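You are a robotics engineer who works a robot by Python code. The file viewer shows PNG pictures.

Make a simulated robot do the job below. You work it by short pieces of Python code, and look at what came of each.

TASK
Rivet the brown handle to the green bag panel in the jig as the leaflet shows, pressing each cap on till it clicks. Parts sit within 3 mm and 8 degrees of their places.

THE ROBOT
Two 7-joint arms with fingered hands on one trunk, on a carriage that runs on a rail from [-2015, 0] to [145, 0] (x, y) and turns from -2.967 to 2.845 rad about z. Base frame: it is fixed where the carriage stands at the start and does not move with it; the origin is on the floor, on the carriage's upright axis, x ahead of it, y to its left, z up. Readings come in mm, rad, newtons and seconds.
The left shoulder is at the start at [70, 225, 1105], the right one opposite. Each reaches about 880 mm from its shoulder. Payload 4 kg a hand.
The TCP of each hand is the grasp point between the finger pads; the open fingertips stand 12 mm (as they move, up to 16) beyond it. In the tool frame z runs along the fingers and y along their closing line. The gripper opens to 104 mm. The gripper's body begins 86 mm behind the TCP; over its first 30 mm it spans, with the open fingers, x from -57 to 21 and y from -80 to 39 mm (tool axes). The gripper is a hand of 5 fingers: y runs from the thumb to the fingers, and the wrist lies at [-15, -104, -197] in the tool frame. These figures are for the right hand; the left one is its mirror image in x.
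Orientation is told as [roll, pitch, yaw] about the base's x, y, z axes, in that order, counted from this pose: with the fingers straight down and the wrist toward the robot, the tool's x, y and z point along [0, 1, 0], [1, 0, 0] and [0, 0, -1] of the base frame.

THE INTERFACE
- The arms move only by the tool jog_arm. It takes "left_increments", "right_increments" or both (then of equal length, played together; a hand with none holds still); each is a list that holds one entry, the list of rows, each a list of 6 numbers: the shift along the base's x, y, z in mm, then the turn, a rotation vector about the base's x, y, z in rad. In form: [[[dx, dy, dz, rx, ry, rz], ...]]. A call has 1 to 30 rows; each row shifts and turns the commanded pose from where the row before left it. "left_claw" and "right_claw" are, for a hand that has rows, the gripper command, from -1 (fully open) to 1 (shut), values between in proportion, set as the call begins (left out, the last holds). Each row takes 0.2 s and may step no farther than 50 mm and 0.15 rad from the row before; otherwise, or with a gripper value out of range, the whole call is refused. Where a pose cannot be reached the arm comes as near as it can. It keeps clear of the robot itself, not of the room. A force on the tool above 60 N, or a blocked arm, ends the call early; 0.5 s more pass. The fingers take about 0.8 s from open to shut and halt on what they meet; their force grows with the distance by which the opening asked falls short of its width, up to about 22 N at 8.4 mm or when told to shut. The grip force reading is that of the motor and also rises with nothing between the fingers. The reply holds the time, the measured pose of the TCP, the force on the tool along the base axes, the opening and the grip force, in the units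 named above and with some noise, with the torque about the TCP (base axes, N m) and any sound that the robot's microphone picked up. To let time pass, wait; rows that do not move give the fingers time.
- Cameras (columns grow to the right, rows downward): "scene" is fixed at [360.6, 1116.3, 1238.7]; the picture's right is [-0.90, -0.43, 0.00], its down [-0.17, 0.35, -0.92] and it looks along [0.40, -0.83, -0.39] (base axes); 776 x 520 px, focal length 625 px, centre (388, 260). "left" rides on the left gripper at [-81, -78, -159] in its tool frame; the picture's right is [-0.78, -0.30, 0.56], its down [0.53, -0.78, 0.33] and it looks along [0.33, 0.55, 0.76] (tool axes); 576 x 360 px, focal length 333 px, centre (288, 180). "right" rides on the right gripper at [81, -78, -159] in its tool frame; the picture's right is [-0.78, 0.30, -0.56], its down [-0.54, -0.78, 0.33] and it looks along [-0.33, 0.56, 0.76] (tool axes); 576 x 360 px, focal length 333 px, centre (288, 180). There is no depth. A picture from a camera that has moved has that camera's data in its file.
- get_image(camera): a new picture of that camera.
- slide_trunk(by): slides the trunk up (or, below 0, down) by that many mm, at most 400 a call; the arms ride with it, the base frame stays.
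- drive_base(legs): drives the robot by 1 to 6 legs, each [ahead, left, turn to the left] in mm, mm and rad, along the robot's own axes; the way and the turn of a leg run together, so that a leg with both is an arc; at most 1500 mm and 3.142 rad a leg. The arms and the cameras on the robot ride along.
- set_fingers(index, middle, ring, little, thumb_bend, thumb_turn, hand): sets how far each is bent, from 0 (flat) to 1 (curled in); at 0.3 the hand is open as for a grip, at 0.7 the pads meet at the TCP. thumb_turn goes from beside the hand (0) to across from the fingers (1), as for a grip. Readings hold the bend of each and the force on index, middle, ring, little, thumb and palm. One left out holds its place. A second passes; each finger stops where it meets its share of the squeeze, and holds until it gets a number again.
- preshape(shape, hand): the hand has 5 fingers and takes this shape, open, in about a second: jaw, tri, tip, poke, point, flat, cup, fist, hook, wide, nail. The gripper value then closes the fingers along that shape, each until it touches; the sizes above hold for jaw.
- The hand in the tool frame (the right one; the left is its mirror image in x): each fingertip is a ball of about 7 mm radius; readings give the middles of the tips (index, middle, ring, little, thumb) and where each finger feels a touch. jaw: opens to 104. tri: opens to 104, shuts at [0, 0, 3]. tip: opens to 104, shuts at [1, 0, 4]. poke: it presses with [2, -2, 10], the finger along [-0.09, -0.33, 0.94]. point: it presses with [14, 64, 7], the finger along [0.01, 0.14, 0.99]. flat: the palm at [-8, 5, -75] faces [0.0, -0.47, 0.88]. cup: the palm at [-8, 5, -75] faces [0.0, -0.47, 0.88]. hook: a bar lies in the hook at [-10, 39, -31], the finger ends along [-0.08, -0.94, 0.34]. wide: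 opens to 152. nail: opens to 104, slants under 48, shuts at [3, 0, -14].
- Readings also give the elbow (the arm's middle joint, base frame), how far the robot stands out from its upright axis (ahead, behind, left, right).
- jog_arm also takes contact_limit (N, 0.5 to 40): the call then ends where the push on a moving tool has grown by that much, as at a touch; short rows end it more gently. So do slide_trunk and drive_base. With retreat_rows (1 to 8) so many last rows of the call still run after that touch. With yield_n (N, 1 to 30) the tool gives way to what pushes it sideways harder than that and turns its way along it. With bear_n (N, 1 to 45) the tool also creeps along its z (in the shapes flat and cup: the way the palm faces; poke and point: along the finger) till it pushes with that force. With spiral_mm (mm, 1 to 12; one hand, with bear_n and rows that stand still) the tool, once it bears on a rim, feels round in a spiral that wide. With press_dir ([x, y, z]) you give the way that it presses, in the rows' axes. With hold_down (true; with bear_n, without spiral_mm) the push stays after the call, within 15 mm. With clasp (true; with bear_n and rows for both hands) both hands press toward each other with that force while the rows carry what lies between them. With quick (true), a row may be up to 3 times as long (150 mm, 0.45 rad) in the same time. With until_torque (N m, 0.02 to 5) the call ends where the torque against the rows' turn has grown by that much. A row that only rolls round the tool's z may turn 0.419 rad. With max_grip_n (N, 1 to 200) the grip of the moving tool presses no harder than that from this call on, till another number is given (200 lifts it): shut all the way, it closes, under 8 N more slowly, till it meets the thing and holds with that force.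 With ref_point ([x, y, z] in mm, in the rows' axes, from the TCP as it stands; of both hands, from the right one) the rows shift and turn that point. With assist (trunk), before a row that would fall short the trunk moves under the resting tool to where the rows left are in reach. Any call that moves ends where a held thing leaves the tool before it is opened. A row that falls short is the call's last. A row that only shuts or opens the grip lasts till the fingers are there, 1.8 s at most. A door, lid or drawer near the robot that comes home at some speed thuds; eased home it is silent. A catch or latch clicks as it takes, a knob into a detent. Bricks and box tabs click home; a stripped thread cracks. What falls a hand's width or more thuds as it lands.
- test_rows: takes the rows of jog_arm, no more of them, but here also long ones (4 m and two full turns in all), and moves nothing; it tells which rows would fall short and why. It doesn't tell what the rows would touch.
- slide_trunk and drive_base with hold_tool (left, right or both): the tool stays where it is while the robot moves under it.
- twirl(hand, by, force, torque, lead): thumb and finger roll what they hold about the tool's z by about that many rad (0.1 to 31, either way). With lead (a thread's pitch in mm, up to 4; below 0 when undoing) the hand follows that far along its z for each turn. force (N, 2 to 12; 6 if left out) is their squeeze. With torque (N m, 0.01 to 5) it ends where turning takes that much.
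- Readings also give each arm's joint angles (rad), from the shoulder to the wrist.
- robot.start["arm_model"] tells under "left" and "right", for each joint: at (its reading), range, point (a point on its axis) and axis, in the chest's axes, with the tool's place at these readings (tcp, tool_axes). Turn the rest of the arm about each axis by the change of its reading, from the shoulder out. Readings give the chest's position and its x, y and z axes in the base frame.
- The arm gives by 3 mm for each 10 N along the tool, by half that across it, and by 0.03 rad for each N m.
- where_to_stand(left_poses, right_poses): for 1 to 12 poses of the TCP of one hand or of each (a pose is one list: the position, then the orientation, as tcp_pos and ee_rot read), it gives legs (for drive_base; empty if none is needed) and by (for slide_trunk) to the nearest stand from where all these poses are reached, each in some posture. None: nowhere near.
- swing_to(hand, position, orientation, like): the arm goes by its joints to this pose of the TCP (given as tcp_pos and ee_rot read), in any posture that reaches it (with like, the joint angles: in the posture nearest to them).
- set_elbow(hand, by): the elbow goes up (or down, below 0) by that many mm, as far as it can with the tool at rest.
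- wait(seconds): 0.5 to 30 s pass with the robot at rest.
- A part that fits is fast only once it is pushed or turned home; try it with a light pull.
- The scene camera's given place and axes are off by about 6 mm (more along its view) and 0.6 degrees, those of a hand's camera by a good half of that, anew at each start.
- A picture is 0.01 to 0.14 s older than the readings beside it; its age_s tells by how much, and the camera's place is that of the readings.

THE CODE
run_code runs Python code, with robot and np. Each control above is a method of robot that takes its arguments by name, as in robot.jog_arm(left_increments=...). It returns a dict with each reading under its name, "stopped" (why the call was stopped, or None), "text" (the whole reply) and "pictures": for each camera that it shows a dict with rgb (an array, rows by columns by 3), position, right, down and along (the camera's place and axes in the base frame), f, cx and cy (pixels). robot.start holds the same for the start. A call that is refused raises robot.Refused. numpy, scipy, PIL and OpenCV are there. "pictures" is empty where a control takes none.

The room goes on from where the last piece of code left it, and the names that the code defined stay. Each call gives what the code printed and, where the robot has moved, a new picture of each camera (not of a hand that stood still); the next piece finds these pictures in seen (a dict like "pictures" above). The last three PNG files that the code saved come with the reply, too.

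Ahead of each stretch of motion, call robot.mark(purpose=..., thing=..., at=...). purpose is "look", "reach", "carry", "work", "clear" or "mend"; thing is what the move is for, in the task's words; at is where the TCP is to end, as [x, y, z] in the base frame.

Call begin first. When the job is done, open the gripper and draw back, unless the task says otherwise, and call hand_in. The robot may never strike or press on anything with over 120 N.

Request:
begin()

```text
The code runs in /workdir/runs/start0.
time_s: 0.0
left_tcp_pos: [539.2, 143.4, 1074.1]
left_ee_rot: [0.0, 0.0, 0.0]
left_force: [-0.3, -0.2, 0.2]
left_torque: [0.0, 0.0, 0.02]
left_width: 103.5
left_grasp_force: 0.1
left_shape: jaw
left_bend: [0.3, 0.3, 0.3, 0.3, 0.3, 0.97]
left_finger forces: [0.0, 0.1, 0.0, 0.0, 0.1, 0.0]
left_fingertips: [[-5.7, 57.8, 2.6], [11.2, 59.0, 4.5], [28.4, 59.8, -0.3], [44.1, 56.7, -19.1], [0.1, -59.0, 2.1]]
left_joint angles: [1.518, 0.648, -0.967, 1.941, 1.098, -1.869, 1.052]
left_elbow: [351.1, 417.8, 1100.8]
right_tcp_pos: [500.3, -344.8, 1081.6]
right_ee_rot: [0.0, 0.0, 0.0]
right_force: [0.0, -0.4, 0.1]
right_torque: [-0.02, 0.03, 0.0]
right_width: 103.5
right_grasp_force: 0.0
right_shape: jaw
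right_bend: [0.3, 0.3, 0.3, 0.3, 0.3, 0.97]
right_finger forces: [0.1, 0.1, 0.0, 0.0, 0.0, 0.0]
right_fingertips: [[5.7, 57.3, 3.6], [-10.4, 59.2, 3.9], [-27.3, 58.8, 0.7], [-43.1, 57.7, -18.8], [0.1, -59.0, 1.4]]
right_joint angles: [-0.096, 2.199, 0.272, 1.986, 1.827, -0.897, 0.648]
right_elbow: [107.3, -498.1, 1307.8]
trunk travel left (down, up): [-600.0, 340.0]
robot x, y, heading: [-2.6, -1.6, 0.006]
stands out: [615.0, 2235.0, 494.0, 577.0]
chest position: [-0.4, 1.0, 1104.9]
chest axes: [[1.0, 0.0, 0.0], [0.0, 1.0, 0.0], [0.0, 0.0, 1.0]]
at 0 s; pictures: scene, right, left
```

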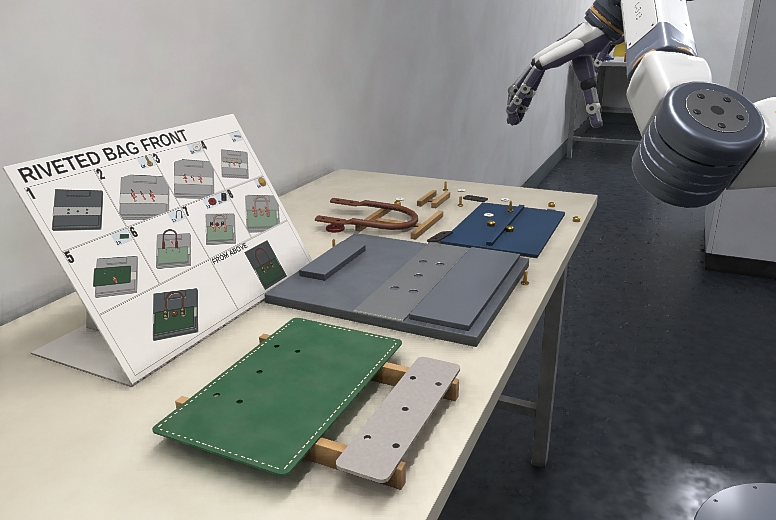

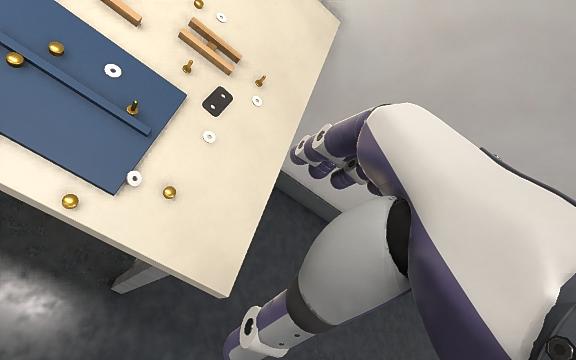

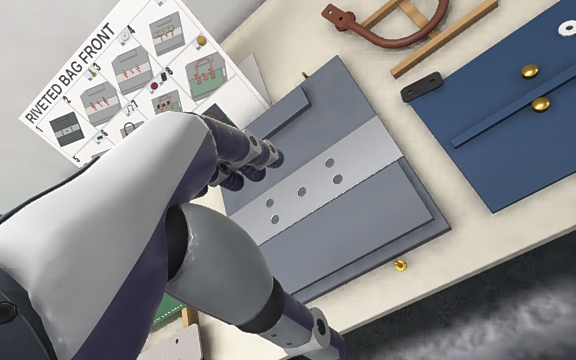

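```python
import numpy as np, cv2
from PIL import Image
S=robot.start
print(S.keys())
P=S['pictures']
for k,v in P.items():
    print(k,{a:(b if a!='rgb' else b.shape) for a,b in v.items()})
def crop(p,box,sc,name):
    im=Image.fromarray(p['rgb'] if isinstance(p,dict) else p).crop(box)
    im=im.resize((int(im.width*sc),int(im.height*sc)),Image.LANCZOS); im.save(name)
crop(P['scene'],(0,100,330,400),4,'a.png')
crop(P['scene'],(290,160,610,350),4,'b.png')
crop(P['left'],(10,0,290,180),5,'c.png')
print(S['arm_model'])
```

```text
dict_keys(['stopped', 'text', 'time_s', 'left_tcp_pos', 'left_ee_rot', 'left_force', 'left_torque', 'left_width', 'left_grasp_force', 'left_shape', 'left_bend', 'left_finger forces', 'left_fingertips', 'left_joint angles', 'left_elbow', 'right_tcp_pos', 'right_ee_rot', 'right_force', 'right_torque', 'right_width', 'right_grasp_force', 'right_shape', 'right_bend', 'right_finger forces', 'right_fingertips', 'right_joint angles', 'right_elbow', 'trunk travel left (down, up)', 'robot x, y, heading', 'stands out', 'chest position', 'chest axes', 'pictures', 'arm_model'])
scene {'position': array([ 360.6, 1116.3, 1238.7]), 'right': array([-0.9017, -0.4323,  0.    ]), 'down': array([-0.1682,  0.3508, -0.9212]), 'along': array([ 0.3982, -0.8307, -0.389 ]), 'f': 625.0, 'cx': 388.0, 'cy': 260.0, 'age_s': 0.103, 'rgb': (520, 776, 3)}
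right {'position': array([ 422. , -262.5, 1239.9]), 'right': array([ 0.2964, -0.7746,  0.5587]), 'down': array([-0.7768, -0.5358, -0.3308]), 'along': array([ 0.5556, -0.3359, -0.7605]), 'f': 333.0, 'cx': 288.0, 'cy': 180.0, 'age_s': 0.135, 'rgb': (360, 576, 3)}
left {'position': array([ 460.4,   61.8, 1232.8]), 'right': array([-0.2962, -0.7771, -0.5553]), 'down': array([-0.7779,  0.5336, -0.3318]), 'along': array([ 0.5541,  0.3337, -0.7626]), 'f': 333.0, 'cx': 288.0, 'cy': 180.0, 'age_s': 0.114, 'rgb': (360, 576, 3)}
{'left': {'at': [1.51913, 0.64804, -0.96604, 1.93993, 1.09834, -1.86942, 1.05191], 'range': [[-1.15192, 2.96706], [-0.40143, 2.56563], [-2.56563, 2.56563], [0.03491, 2.51327], [-2.86234, 2.86234], [-2.00713, 2.00713], [-3.00197, 3.00197]], 'point': [[70.0, 155.0, 0.0], [70.0, 225.0, 0.0], [151.2, 286.6, -4.2], [351.2, 417.1, -3.2], [390.6, 338.7, 53.3], [434.7, 158.2, 166.5], [467.7, 158.2, 122.6]], 'axis': [[0.0, -1.0, 0.0], [0.0517, 0.0, 0.9987], [-0.7962, -0.6036, 0.0412], [0.3002, -0.4533, -0.8393], [-0.2026, 0.8295, -0.5204], [-0.6934, -0.4967, -0.5219], [-0.6013, -0.0002, 0.7991]], 'slides': [False, False, False, False, False, False, False], 'tcp': [539.0, 143.2, -30.8], 'tool_axes': [[-0.0009, 1.0, -0.0004], [1.0, 0.0009, -0.0007], [-0.0007, -0.0004, -1.0]]}, 'right': {'at': [-0.09652, 2.19999, 0.27175, 1.98706, 1.82701, -0.89623, 0.64769], 'range': [[-1.15192, 2.96706], [-0.40143, 2.56563], [-2.56563, 2.56563], [0.03491, 2.51327], [-2.86234, 2.86234], [-2.00713, 2.00713], [-3.00197, 3.00197]], 'point': [[70.0, -155.0, 0.0], [70.0, -225.0, 0.0], [75.8, -307.5, 59.7], [108.9, -496.8, 201.6], [207.2, -462.0, 200.6], [397.2, -359.4, 173.6], [430.3, -359.4, 129.6]], 'axis': [[0.0, -1.0, 0.0], [-0.9953, 0.0, 0.0964], [0.0567, -0.8085, 0.5857], [-0.192, 0.5669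, 0.8011], [0.8732, 0.4713, -0.1242], [0.4821, -0.7972, 0.3633], [0.6017, -0.0002, -0.7987]], 'slides': [False, False, False, False, False, False, False], 'tcp': [501.6, -344.5, -23.7], 'tool_axes': [[-0.0001, 1.0, -0.0003], [1.0, 0.0001, -0.0001], [-0.0001, -0.0003, -1.0]]}}
at 0 s; pictures: a.png, b.png, c.png
```

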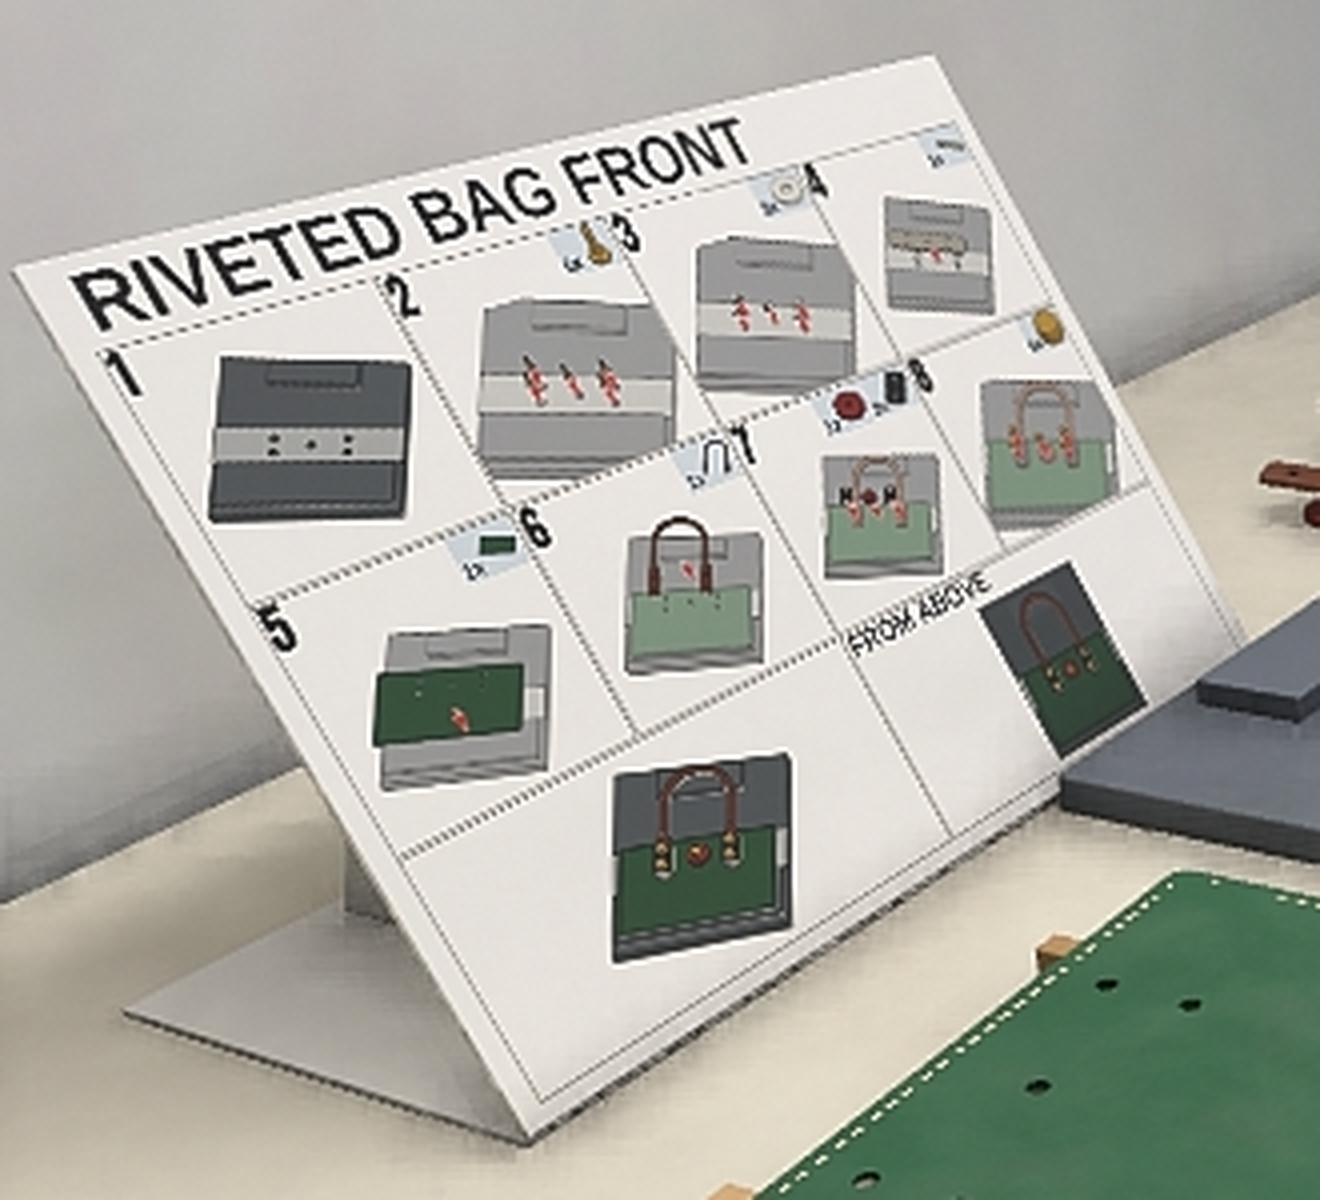

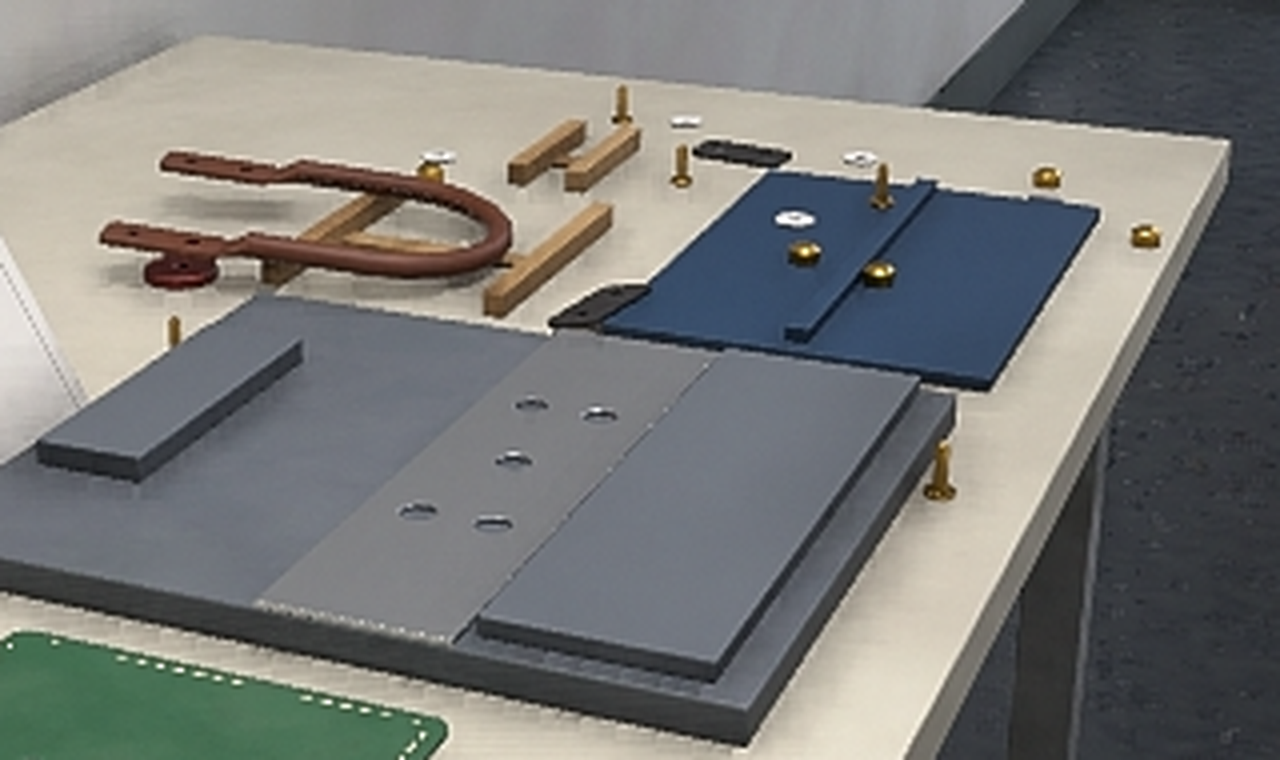

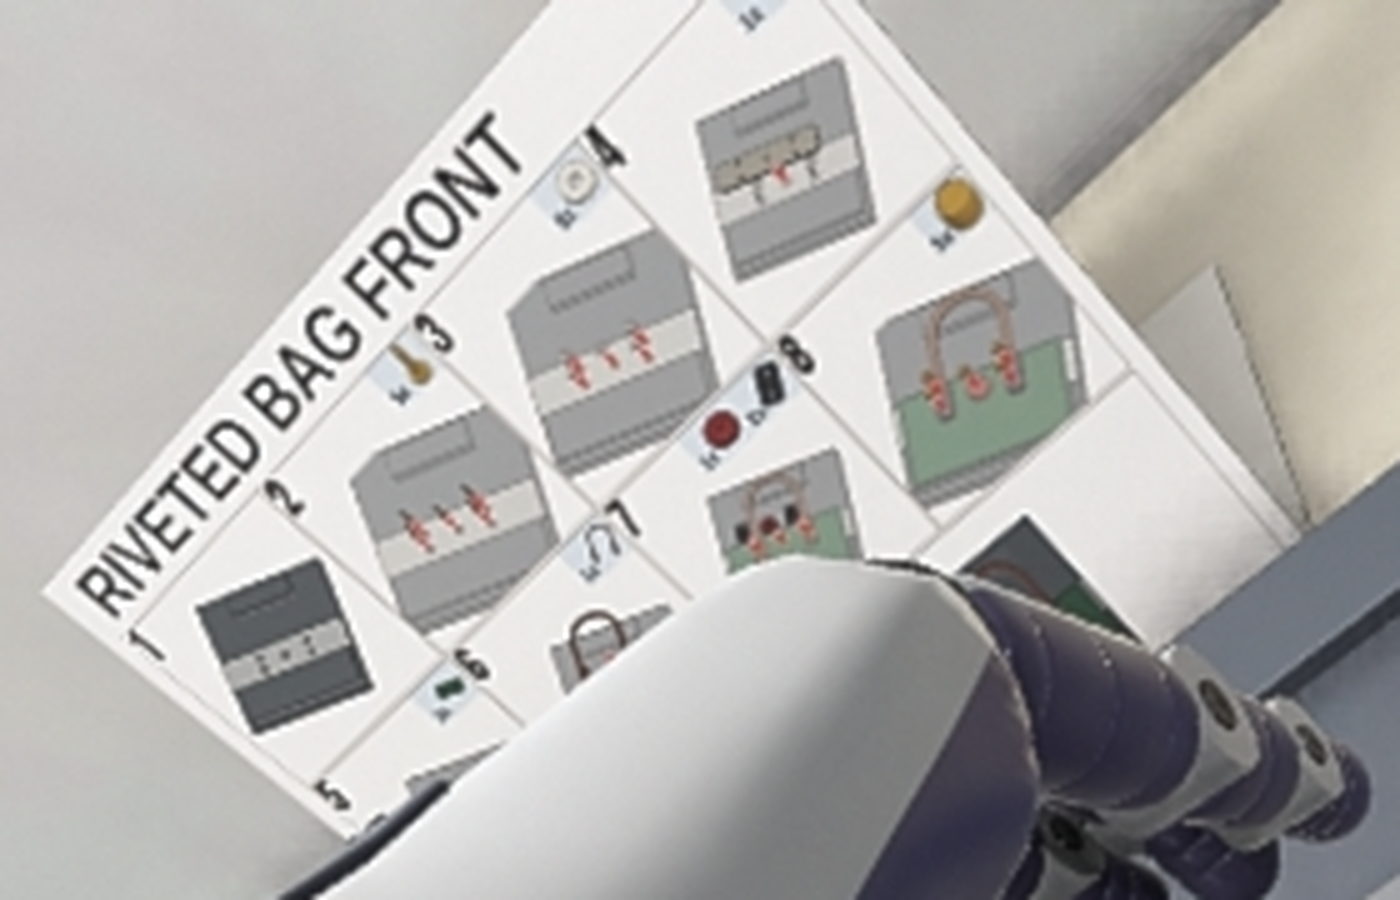

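```python
import time
def grab(cam,n=4):
    ims=[];ps=[]
    for i in range(n):
        r=robot.get_image(camera=cam); p=r['pictures'][cam]; ims.append(p['rgb'].astype(float)); ps.append(p)
    p=dict(ps[-1]); p['rgb']=np.clip(np.mean(ims,0)+.5,0,255).astype(np.uint8)
    for k in ['position','right','down','along']:
        p[k]=np.mean([q[k] for q in ps],0)
    return p
r=robot.get_image(camera='right'); print(r.keys()); print(r['text'])
P0={c:grab(c,6) for c in ['scene','left','right']}
for c in P0: print(c,P0[c]['position'],P0[c]['right'],P0[c]['down'],P0[c]['along'])
crop(P0['right'],(0,0,360,310),4,'a.png')
crop(P0['left'],(216,0,576,310),4,'b.png')
crop(P0['scene'],(130,290,490,510),4,'c.png')
```

```text
dict_keys(['stopped', 'text', 'taken', 'pictures'])
taken
scene [ 360.6 1116.3 1238.7] [-0.9017 -0.4323  0.    ] [-0.1682  0.3508 -0.9212] [ 0.3982 -0.8307 -0.389 ]
left [ 460.4   61.8 1232.8] [-0.2962 -0.7771 -0.5553] [-0.7779  0.5336 -0.3318] [ 0.5541  0.3337 -0.7626]
right [ 422.  -262.5 1239.9] [ 0.2964 -0.7746  0.5587] [-0.7768 -0.5358 -0.3308] [ 0.5556 -0.3359 -0.7605]
at 0 s; pictures: a.png, b.png, c.png
```

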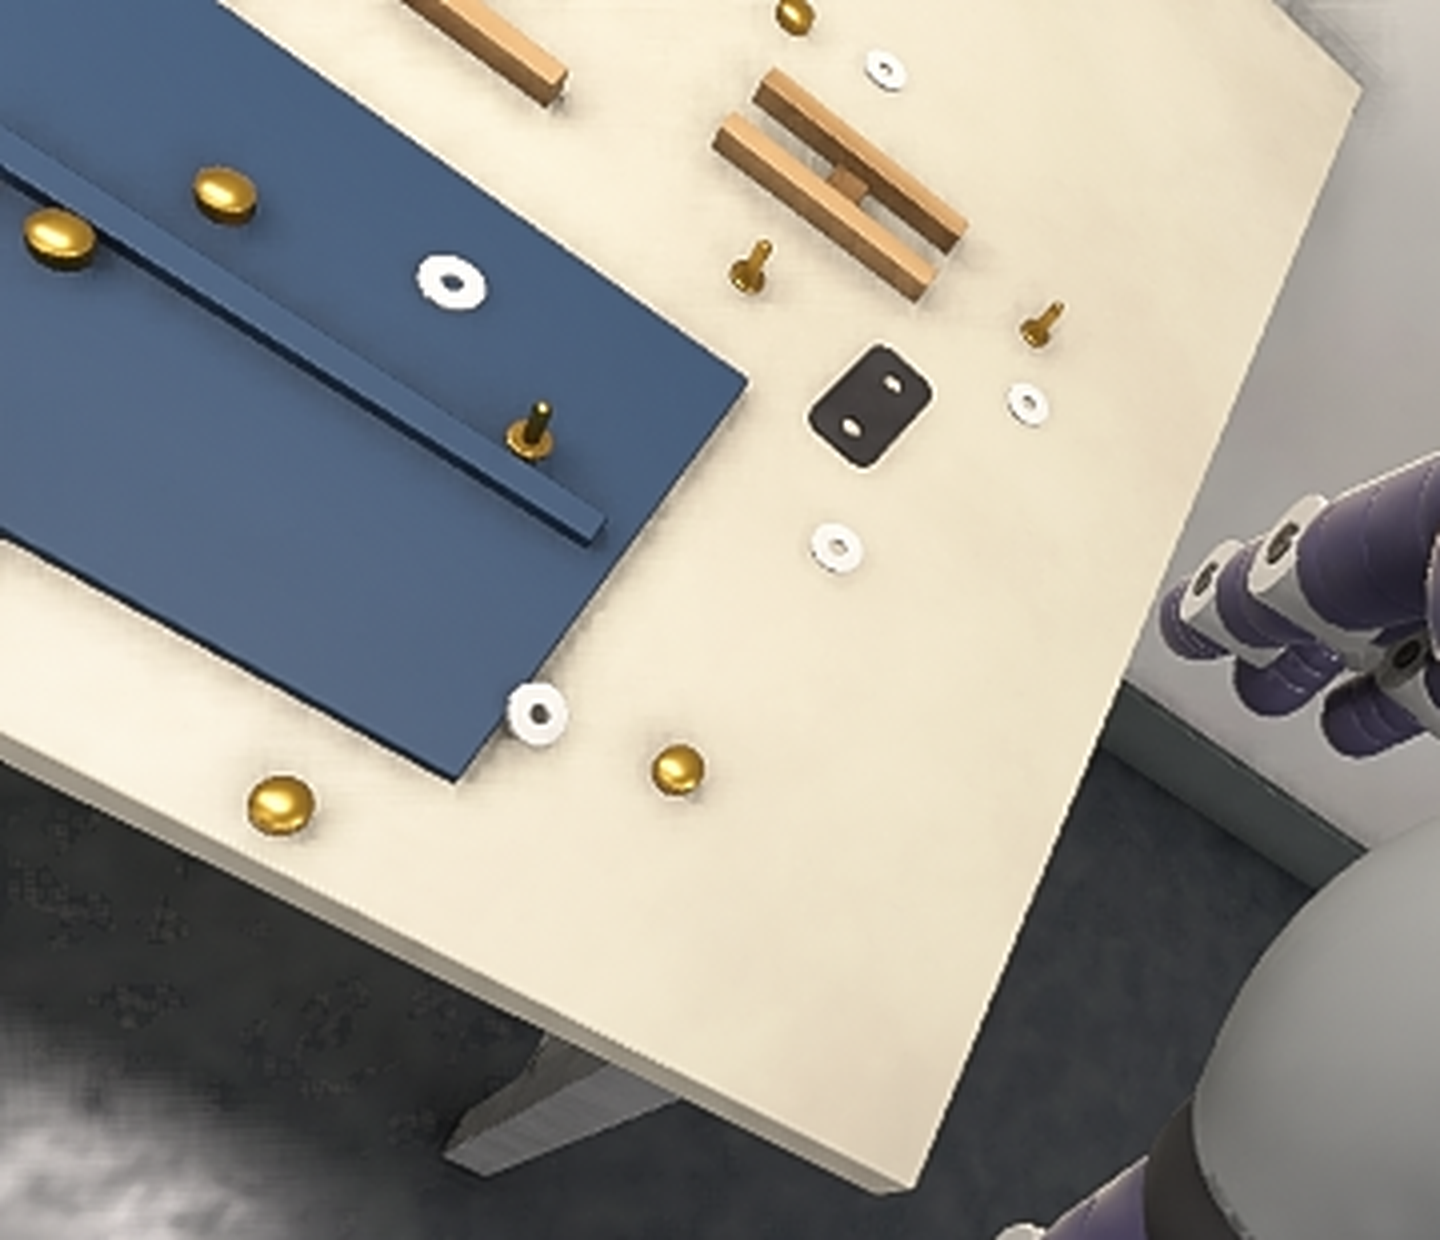

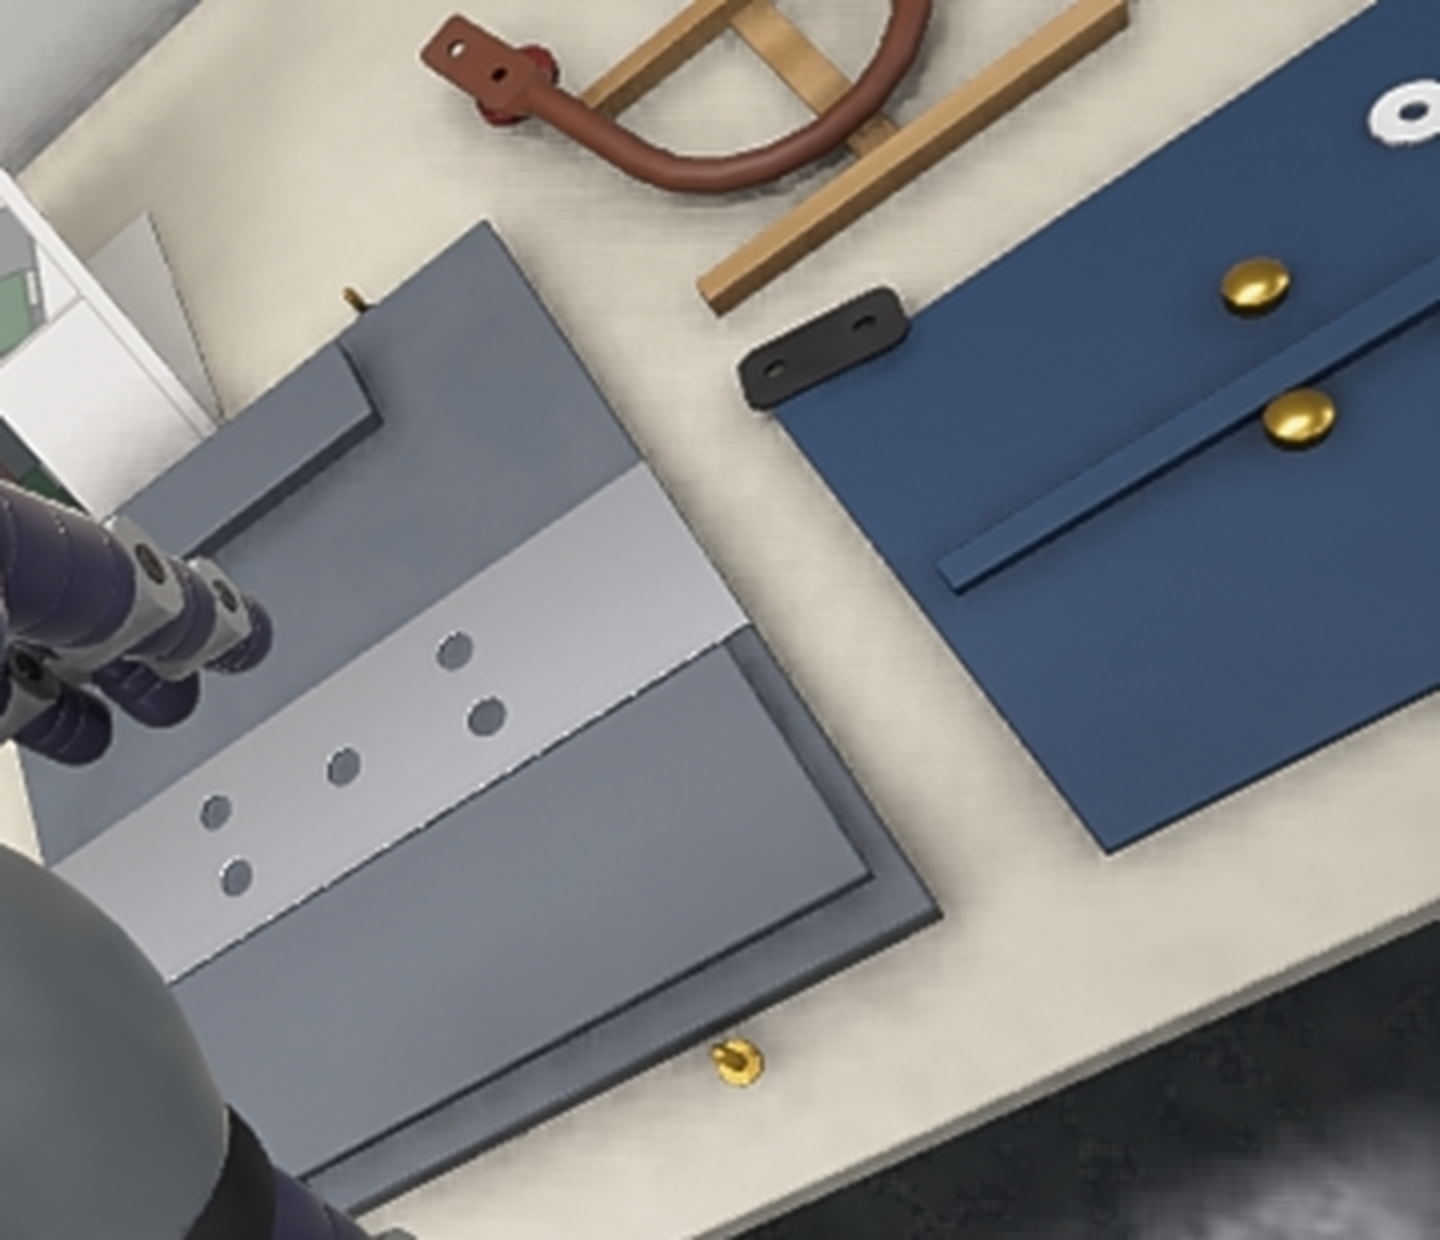

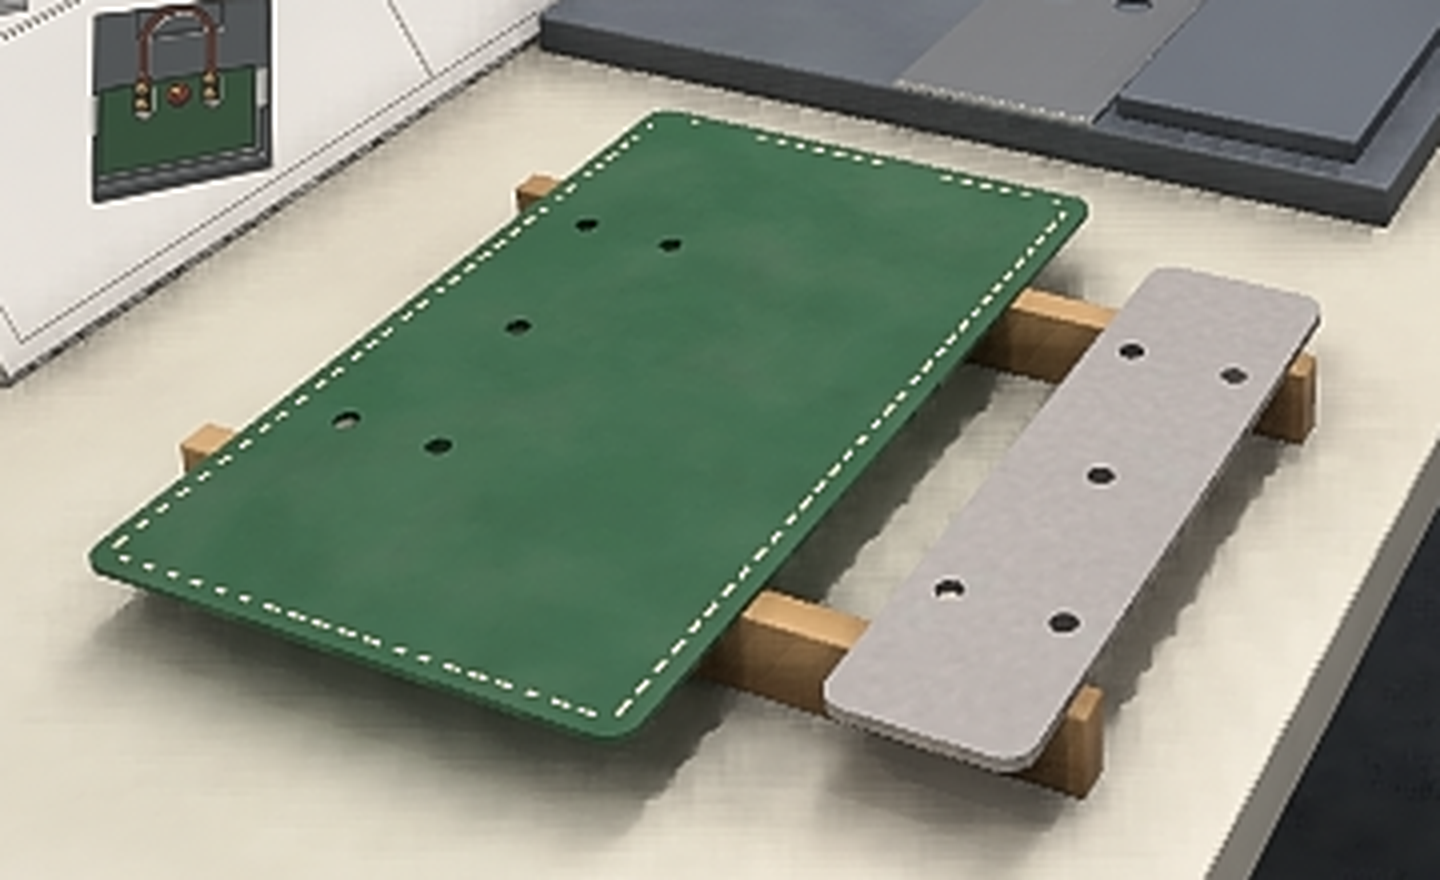

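```python
def ray(p,u,v):
    d=p['along']+p['right']*(u-p['cx'])/p['f']+p['down']*(v-p['cy'])/p['f']; return d/np.linalg.norm(d)
def onz(p,u,v,z):
    d=ray(p,u,v); return p['position']+d*(z-p['position'][2])/d[2]
def proj(p,X):
    d=np.asarray(X,float)-p['position']; a=d@p['along']
    return np.stack([p['cx']+p['f']*(d@p['right'])/a,p['cy']+p['f']*(d@p['down'])/a],-1)
def tri(obs):
    A=np.zeros((3,3));b=np.zeros(3)
    for p,u,v in obs:
        d=ray(p,u,v);M=np.eye(3)-np.outer(d,d);A+=M;b+=M@p['position']
    X=np.linalg.solve(A,b)
    return X.round(1),[ (proj(p,X)-[u,v]).round(1) for p,u,v in obs]
sc,L,R=P0['scene'],P0['left'],P0['right']
# pixel coords (continuous, edge based)
def s_(u,v): return (sc,290+u/4,160+v/4)
def l_(u,v): return (L,216+u/4,v/4)
def r_(u,v): return (R,u/4,v/4)
pts={'capA':[s_(805,252),l_(1256,285),r_(225,192)],
'capB':[s_(879,272),l_(1299,417),r_(60,236)],
'washer mat':[s_(795,218),l_(1413,112),r_(452,282)],
'hole far right':[s_(532,404),l_(455,650)],
'hole near right':[s_(600,414),l_(487,717)],
'hole mid':[s_(514,460),l_(344,766)],
'hole far left':[s_(419,511),l_(216,812)],
'hole near left':[s_(493,523),l_(236,877)],
'post front':[s_(940,492),l_(740,1062)],
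'mat corner near left':[s_(990,385),l_(1108,850)],
'mat corner near right':[s_(1099,209),r_(455,778)],
'mat corner far right':[s_(768,171),r_(748,379)],
'table corner':[s_(1229,142),r_(915,1187)],
'table far corner':[s_(198,37),r_(1361,92)],
'jig corner near right':[s_(954,394),l_(942,912)],
'jig corner far right':[s_(260,296),l_(487,220)],
'washer2':[s_(860,158),r_(837,547)],
'washer3':[s_(685,121),r_(1028,403)],
'washer4':[s_(438,157),r_(885,70)],
}
for k,o in pts.items(): print(k,*tri(o))
```

```text
capA [699.1 -92.7 806.5] [array([ 0.7, -2.7]), array([-7.3,  4.8]), array([4.2, 4.8])]
capB [654.5 -74.8 807.6] [array([ 0.8, -2.4]), array([-7.2,  4.3]), array([4.9, 4.5])]
washer mat [ 722.8 -154.4  802.6] [array([ 0.9, -2.4]), array([-8.2,  5.3]), array([3.3, 3.9])]
hole far right [747.9 169.8 807.7] [array([-1.2, -1.1]), array([1.2, 1.5])]
hole near right [715.  170.1 808.4] [array([-0.9, -0.7]), array([0.9, 1.1])]
hole mid [730.7 230.9 808.6] [array([-1.3, -1.1]), array([1.1, 1.5])]
hole far left [746.4 292.2 808.4] [array([-1.5, -1.4]), array([1.2, 1.6])]
hole near left [713.9 292.3 809.6] [array([-1.5, -1.3]), array([1.2, 1.6])]
post front [567.5 149.9 791.1] [array([-0.6, -0.3]), array([0.5, 0.8])]
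mat corner near left [574.7  25.9 792.1] [array([-0.2, -0.1]), array([0.2, 0.3])]
mat corner near right [ 575.9 -243.3  796.2] [array([0.6, 0.2]), array([ 0.6, -0.9])]
mat corner far right [ 769.9 -243.5  793.7] [array([-0.7, -0.7]), array([-0.8,  1.2])]
table corner [ 532.6 -442.4  785.2] [array([1.3, 0.4]), array([ 1. , -2.2])]
table far corner [1270.4 -442.9  777.1] [array([-1.3, -2.7]), array([-2.3,  2.8])]
jig corner near right [579.2  73.4 804.1] [array([0.8, 0.3]), array([-0.8, -1. ])]
jig corner far right [938.7  72.  796.7] [array([-1.4, -1.8]), array([1.6, 2. ])]
washer2 [ 731.7 -306.6  788.4] [array([-0.5, -0.5]), array([-0.6,  0.8])]
washer3 [ 857.8 -346.4  786.3] [array([-0.9, -1.1]), array([-1.1,  1.6])]
washer4 [ 969.8 -211.7  787.5] [array([-1.3, -2. ]), array([-1.7,  2.6])]
at 0 s; pictures: none, as the robot has not moved
```

```python
from scipy.optimize import least_squares
from scipy.spatial.transform import Rotation as Rot
def adj(p,x):
    q=dict(p); Rm=Rot.from_rotvec(x[3:6]).as_matrix()
    q['position']=p['position']+x[:3]
    for k in ['right','down','along']: q[k]=Rm@p[k]
    return q
cams=[sc,L,R]; names=list(pts)
def res(x,pr=1):
    cs=[adj(c,x[6*i:6*i+6]) for i,c in enumerate(cams)]
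    r=[]
    for j,k in enumerate(names):
        X=x[18+3*j:21+3*j]
        for p,u,v in pts[k]:
            i=[id(c) for c in cams].index(id(p))
            r+=list((proj(cs[i],X)-[u,v])/0.4)
    r+=list(x[:18]/np.array([6,6,6,.008,.008,.008]+[3,3,3,.005,.005,.005]*2)*pr)
    return np.array(r)
x0=np.concatenate([np.zeros(18)]+[tri(pts[k])[0] for k in names])
s=least_squares(res,x0)
print(s.x[:18].reshape(3,6).round(4)); print(np.round(s.fun[:-18]*.4,1))
for j,k in enumerate(names): print(k,s.x[18+3*j:21+3*j].round(1))
```

```text
[[ 2.4730e+00 -1.5758e+00  3.6634e+00 -5.6000e-03 -1.0500e-02 -1.1000e-02]
 [-1.3261e+00  1.9167e+00  8.6940e-01  1.1000e-03  1.7000e-03  4.4000e-03]
 [ 7.0790e-01 -1.5228e+00 -1.7853e+00 -3.3000e-03  2.3000e-03  8.0000e-04]]
[-0.  -0.2 -0.1  0.  -0.   0.2 -0.2 -0.   0.1  0.  -0.  -0.   0.1  0.1
  0.  -0.   0.  -0.1 -0.1 -0.   0.   0.1  0.2  0.1 -0.1 -0.1 -0.  -0.
  0.   0.   0.   0.  -0.  -0.  -0.1 -0.   0.   0.1 -0.5 -0.2  0.2  0.3
 -0.6 -0.2  0.2  0.3  0.2  0.1  0.  -0.1  0.1  0.1  0.  -0.1 -0.  -0.
 -0.   0.  -0.  -0.1 -0.   0.   1.   0.4 -0.4 -0.6  0.   0.  -0.  -0.
 -0.  -0.  -0.   0.   0.   0.   0.  -0.  -0.  -0.  -0.   0. ]
capA [692.3 -94.  817.2]
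capB [648.8 -76.6 817.5]
washer mat [ 715.1 -154.4  813.8]
hole far right [738.8 170.3 822.9]
hole near right [706.5 170.3 823.4]
hole mid [722.7 229.8 822.8]
hole far left [738.7 290.2 821.9]
hole near left [706.9 290.  822.8]
post front [562.5 150.2 805.2]
mat corner near left [568.7  30.1 808.5]
mat corner near right [ 568.5 -246.9  810.7]
mat corner far right [ 758.5 -246.8  809.2]
table corner [ 524.7 -437.6  803. ]
table far corner [1246.5 -439.3  796.4]
jig corner near right [572.5  75.8 819.2]
jig corner far right [923.3  76.3 814.9]
washer2 [ 720.1 -307.5  805.2]
washer3 [ 843.  -345.6  803.9]
washer4 [ 955.9 -215.7  802.7]
at 0 s; pictures: none, as the robot has not moved
```

```python
groups=[['table corner','table far corner'],['hole far right','hole near right','hole mid','hole far left','hole near left'],
['mat corner near left','mat corner near right','mat corner far right'],['jig corner near right','jig corner far right'],['washer2','washer3','washer4'],['capA','capB']]
def res2(x):
    r=list(res(x))
    for g in groups:
        z=np.array([x[18+3*names.index(k)+2] for k in g]); r+=list((z-z.mean())/0.5)
    z=lambda k:x[18+3*names.index(k)+2]
    r.append((z('washer2')-z('table corner')-2)/1)
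    return np.array(r)
s=least_squares(res2,s.x)
print(s.x[:18].reshape(3,6).round(4)); print(np.round(s.fun[:88]*.4,1))
for j,k in enumerate(names): print(k,s.x[18+3*j:21+3*j].round(1))
SC,LC,RC=[adj(c,s.x[6*i:6*i+6]) for i,c in enumerate(cams)]
def ortho(p,z,xr,yr,sc_=2,name=None,grid=50):
    xs=np.arange(xr[1],xr[0],-1/sc_); ys=np.arange(yr[1],yr[0],-1/sc_)
    X,Y=np.meshgrid(xs,ys,indexing='ij')
    uv=proj(p,np.stack([X,Y,np.full_like(X,z)],-1)).astype(np.float32)-0.5
    im=cv2.remap(p['rgb'],uv[...,0],uv[...,1],cv2.INTER_CUBIC)
    if grid:
        for x in np.arange(np.ceil(xr[0]/grid)*grid,xr[1],grid):
            r=int(round((xr[1]-x)*sc_)); im[min(r,im.shape[0]-1),::4]=(255,0,0); cv2.putText(im,'%d'%x,(2,r-2),0,.4,(255,0,0),1)
        for y in np.arange(np.ceil(yr[0]/grid)*grid,yr[1],grid):
            c=int(round((yr[1]-y)*sc_)); im[::4,min(c,im.shape[1]-1)]=(255,0,0); cv2.putText(im,'%d'%y,(c+2,12),0,.4,(255,0,0),1)
    if name: Image.fromarray(im).save(name)
    return im
ortho(SC,815,(480,1150),(-450,900),1.1,'a.png',100)
ortho(LC,815,(500,1100),(-200,400),2,'b.png')
ortho(RC,805,(500,1100),(-450,0),2,'c.png');
```

```text
[[ 1.9385e+00 -2.2640e+00  3.2105e+00 -2.9000e-03 -1.8700e-02 -1.1500e-02]
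 [-9.9250e-01  2.4331e+00  1.4013e+00  2.9000e-03 -1.1000e-03  4.1000e-03]
 [ 5.0770e-01 -1.8671e+00 -2.2039e+00 -3.2000e-03 -1.4000e-03  1.0000e-03]]
[-0.1 -0.2 -0.1  0.  -0.   0.1 -0.2  0.   0.1  0.1 -0.  -0.1  0.   0.1
  0.  -0.   0.  -0.1 -0.1 -0.   0.1  0.1  0.1  0.2 -0.  -0.1 -0.1 -0.
  0.   0.   0.  -0.2 -0.1  0.  -0.1 -0.   0.1  0.1 -0.4 -0.1  0.2  0.2
 -0.4 -0.4  0.1  0.3  0.2  0.2  0.1 -0.1 -0.   0.2  0.   0.   0.1 -0.2
 -0.  -0.1  0.1 -0.2  0.  -0.2  1.   0.7 -0.3 -0.6  0.2 -0.1 -0.2 -0.1
 -0.2  0.2 -0.   0.2 -0.1  0.  -0.   0.1 -0.   0.  -0.   0.   0.1 -0.2
  0.2 -0.1 -0.9 -0.6]
capA [694.7 -93.6 816.2]
capB [651.1 -76.1 816.2]
washer mat [ 717.6 -154.2  812.9]
hole far right [740.9 171.6 823.5]
hole near right [708.7 171.7 823.6]
hole mid [724.7 231.3 823.5]
hole far left [740.6 291.7 823.3]
hole near left [708.9 291.6 823.5]
post front [564.6 151.8 804.3]
mat corner near left [570.7  31.2 807.6]
mat corner near right [ 570.9 -247.1  807.9]
mat corner far right [ 761.3 -247.1  807.9]
table corner [ 527.  -439.1  799.8]
table far corner [1248.2 -439.2  799.4]
jig corner near right [574.7  77.  817.5]
jig corner far right [924.8  77.5 817.1]
washer2 [ 723.2 -308.2  803. ]
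washer3 [ 845.9 -346.2  803.2]
washer4 [ 958.5 -215.8  803.2]
at 0 s; pictures: a.png, b.png, c.png
```

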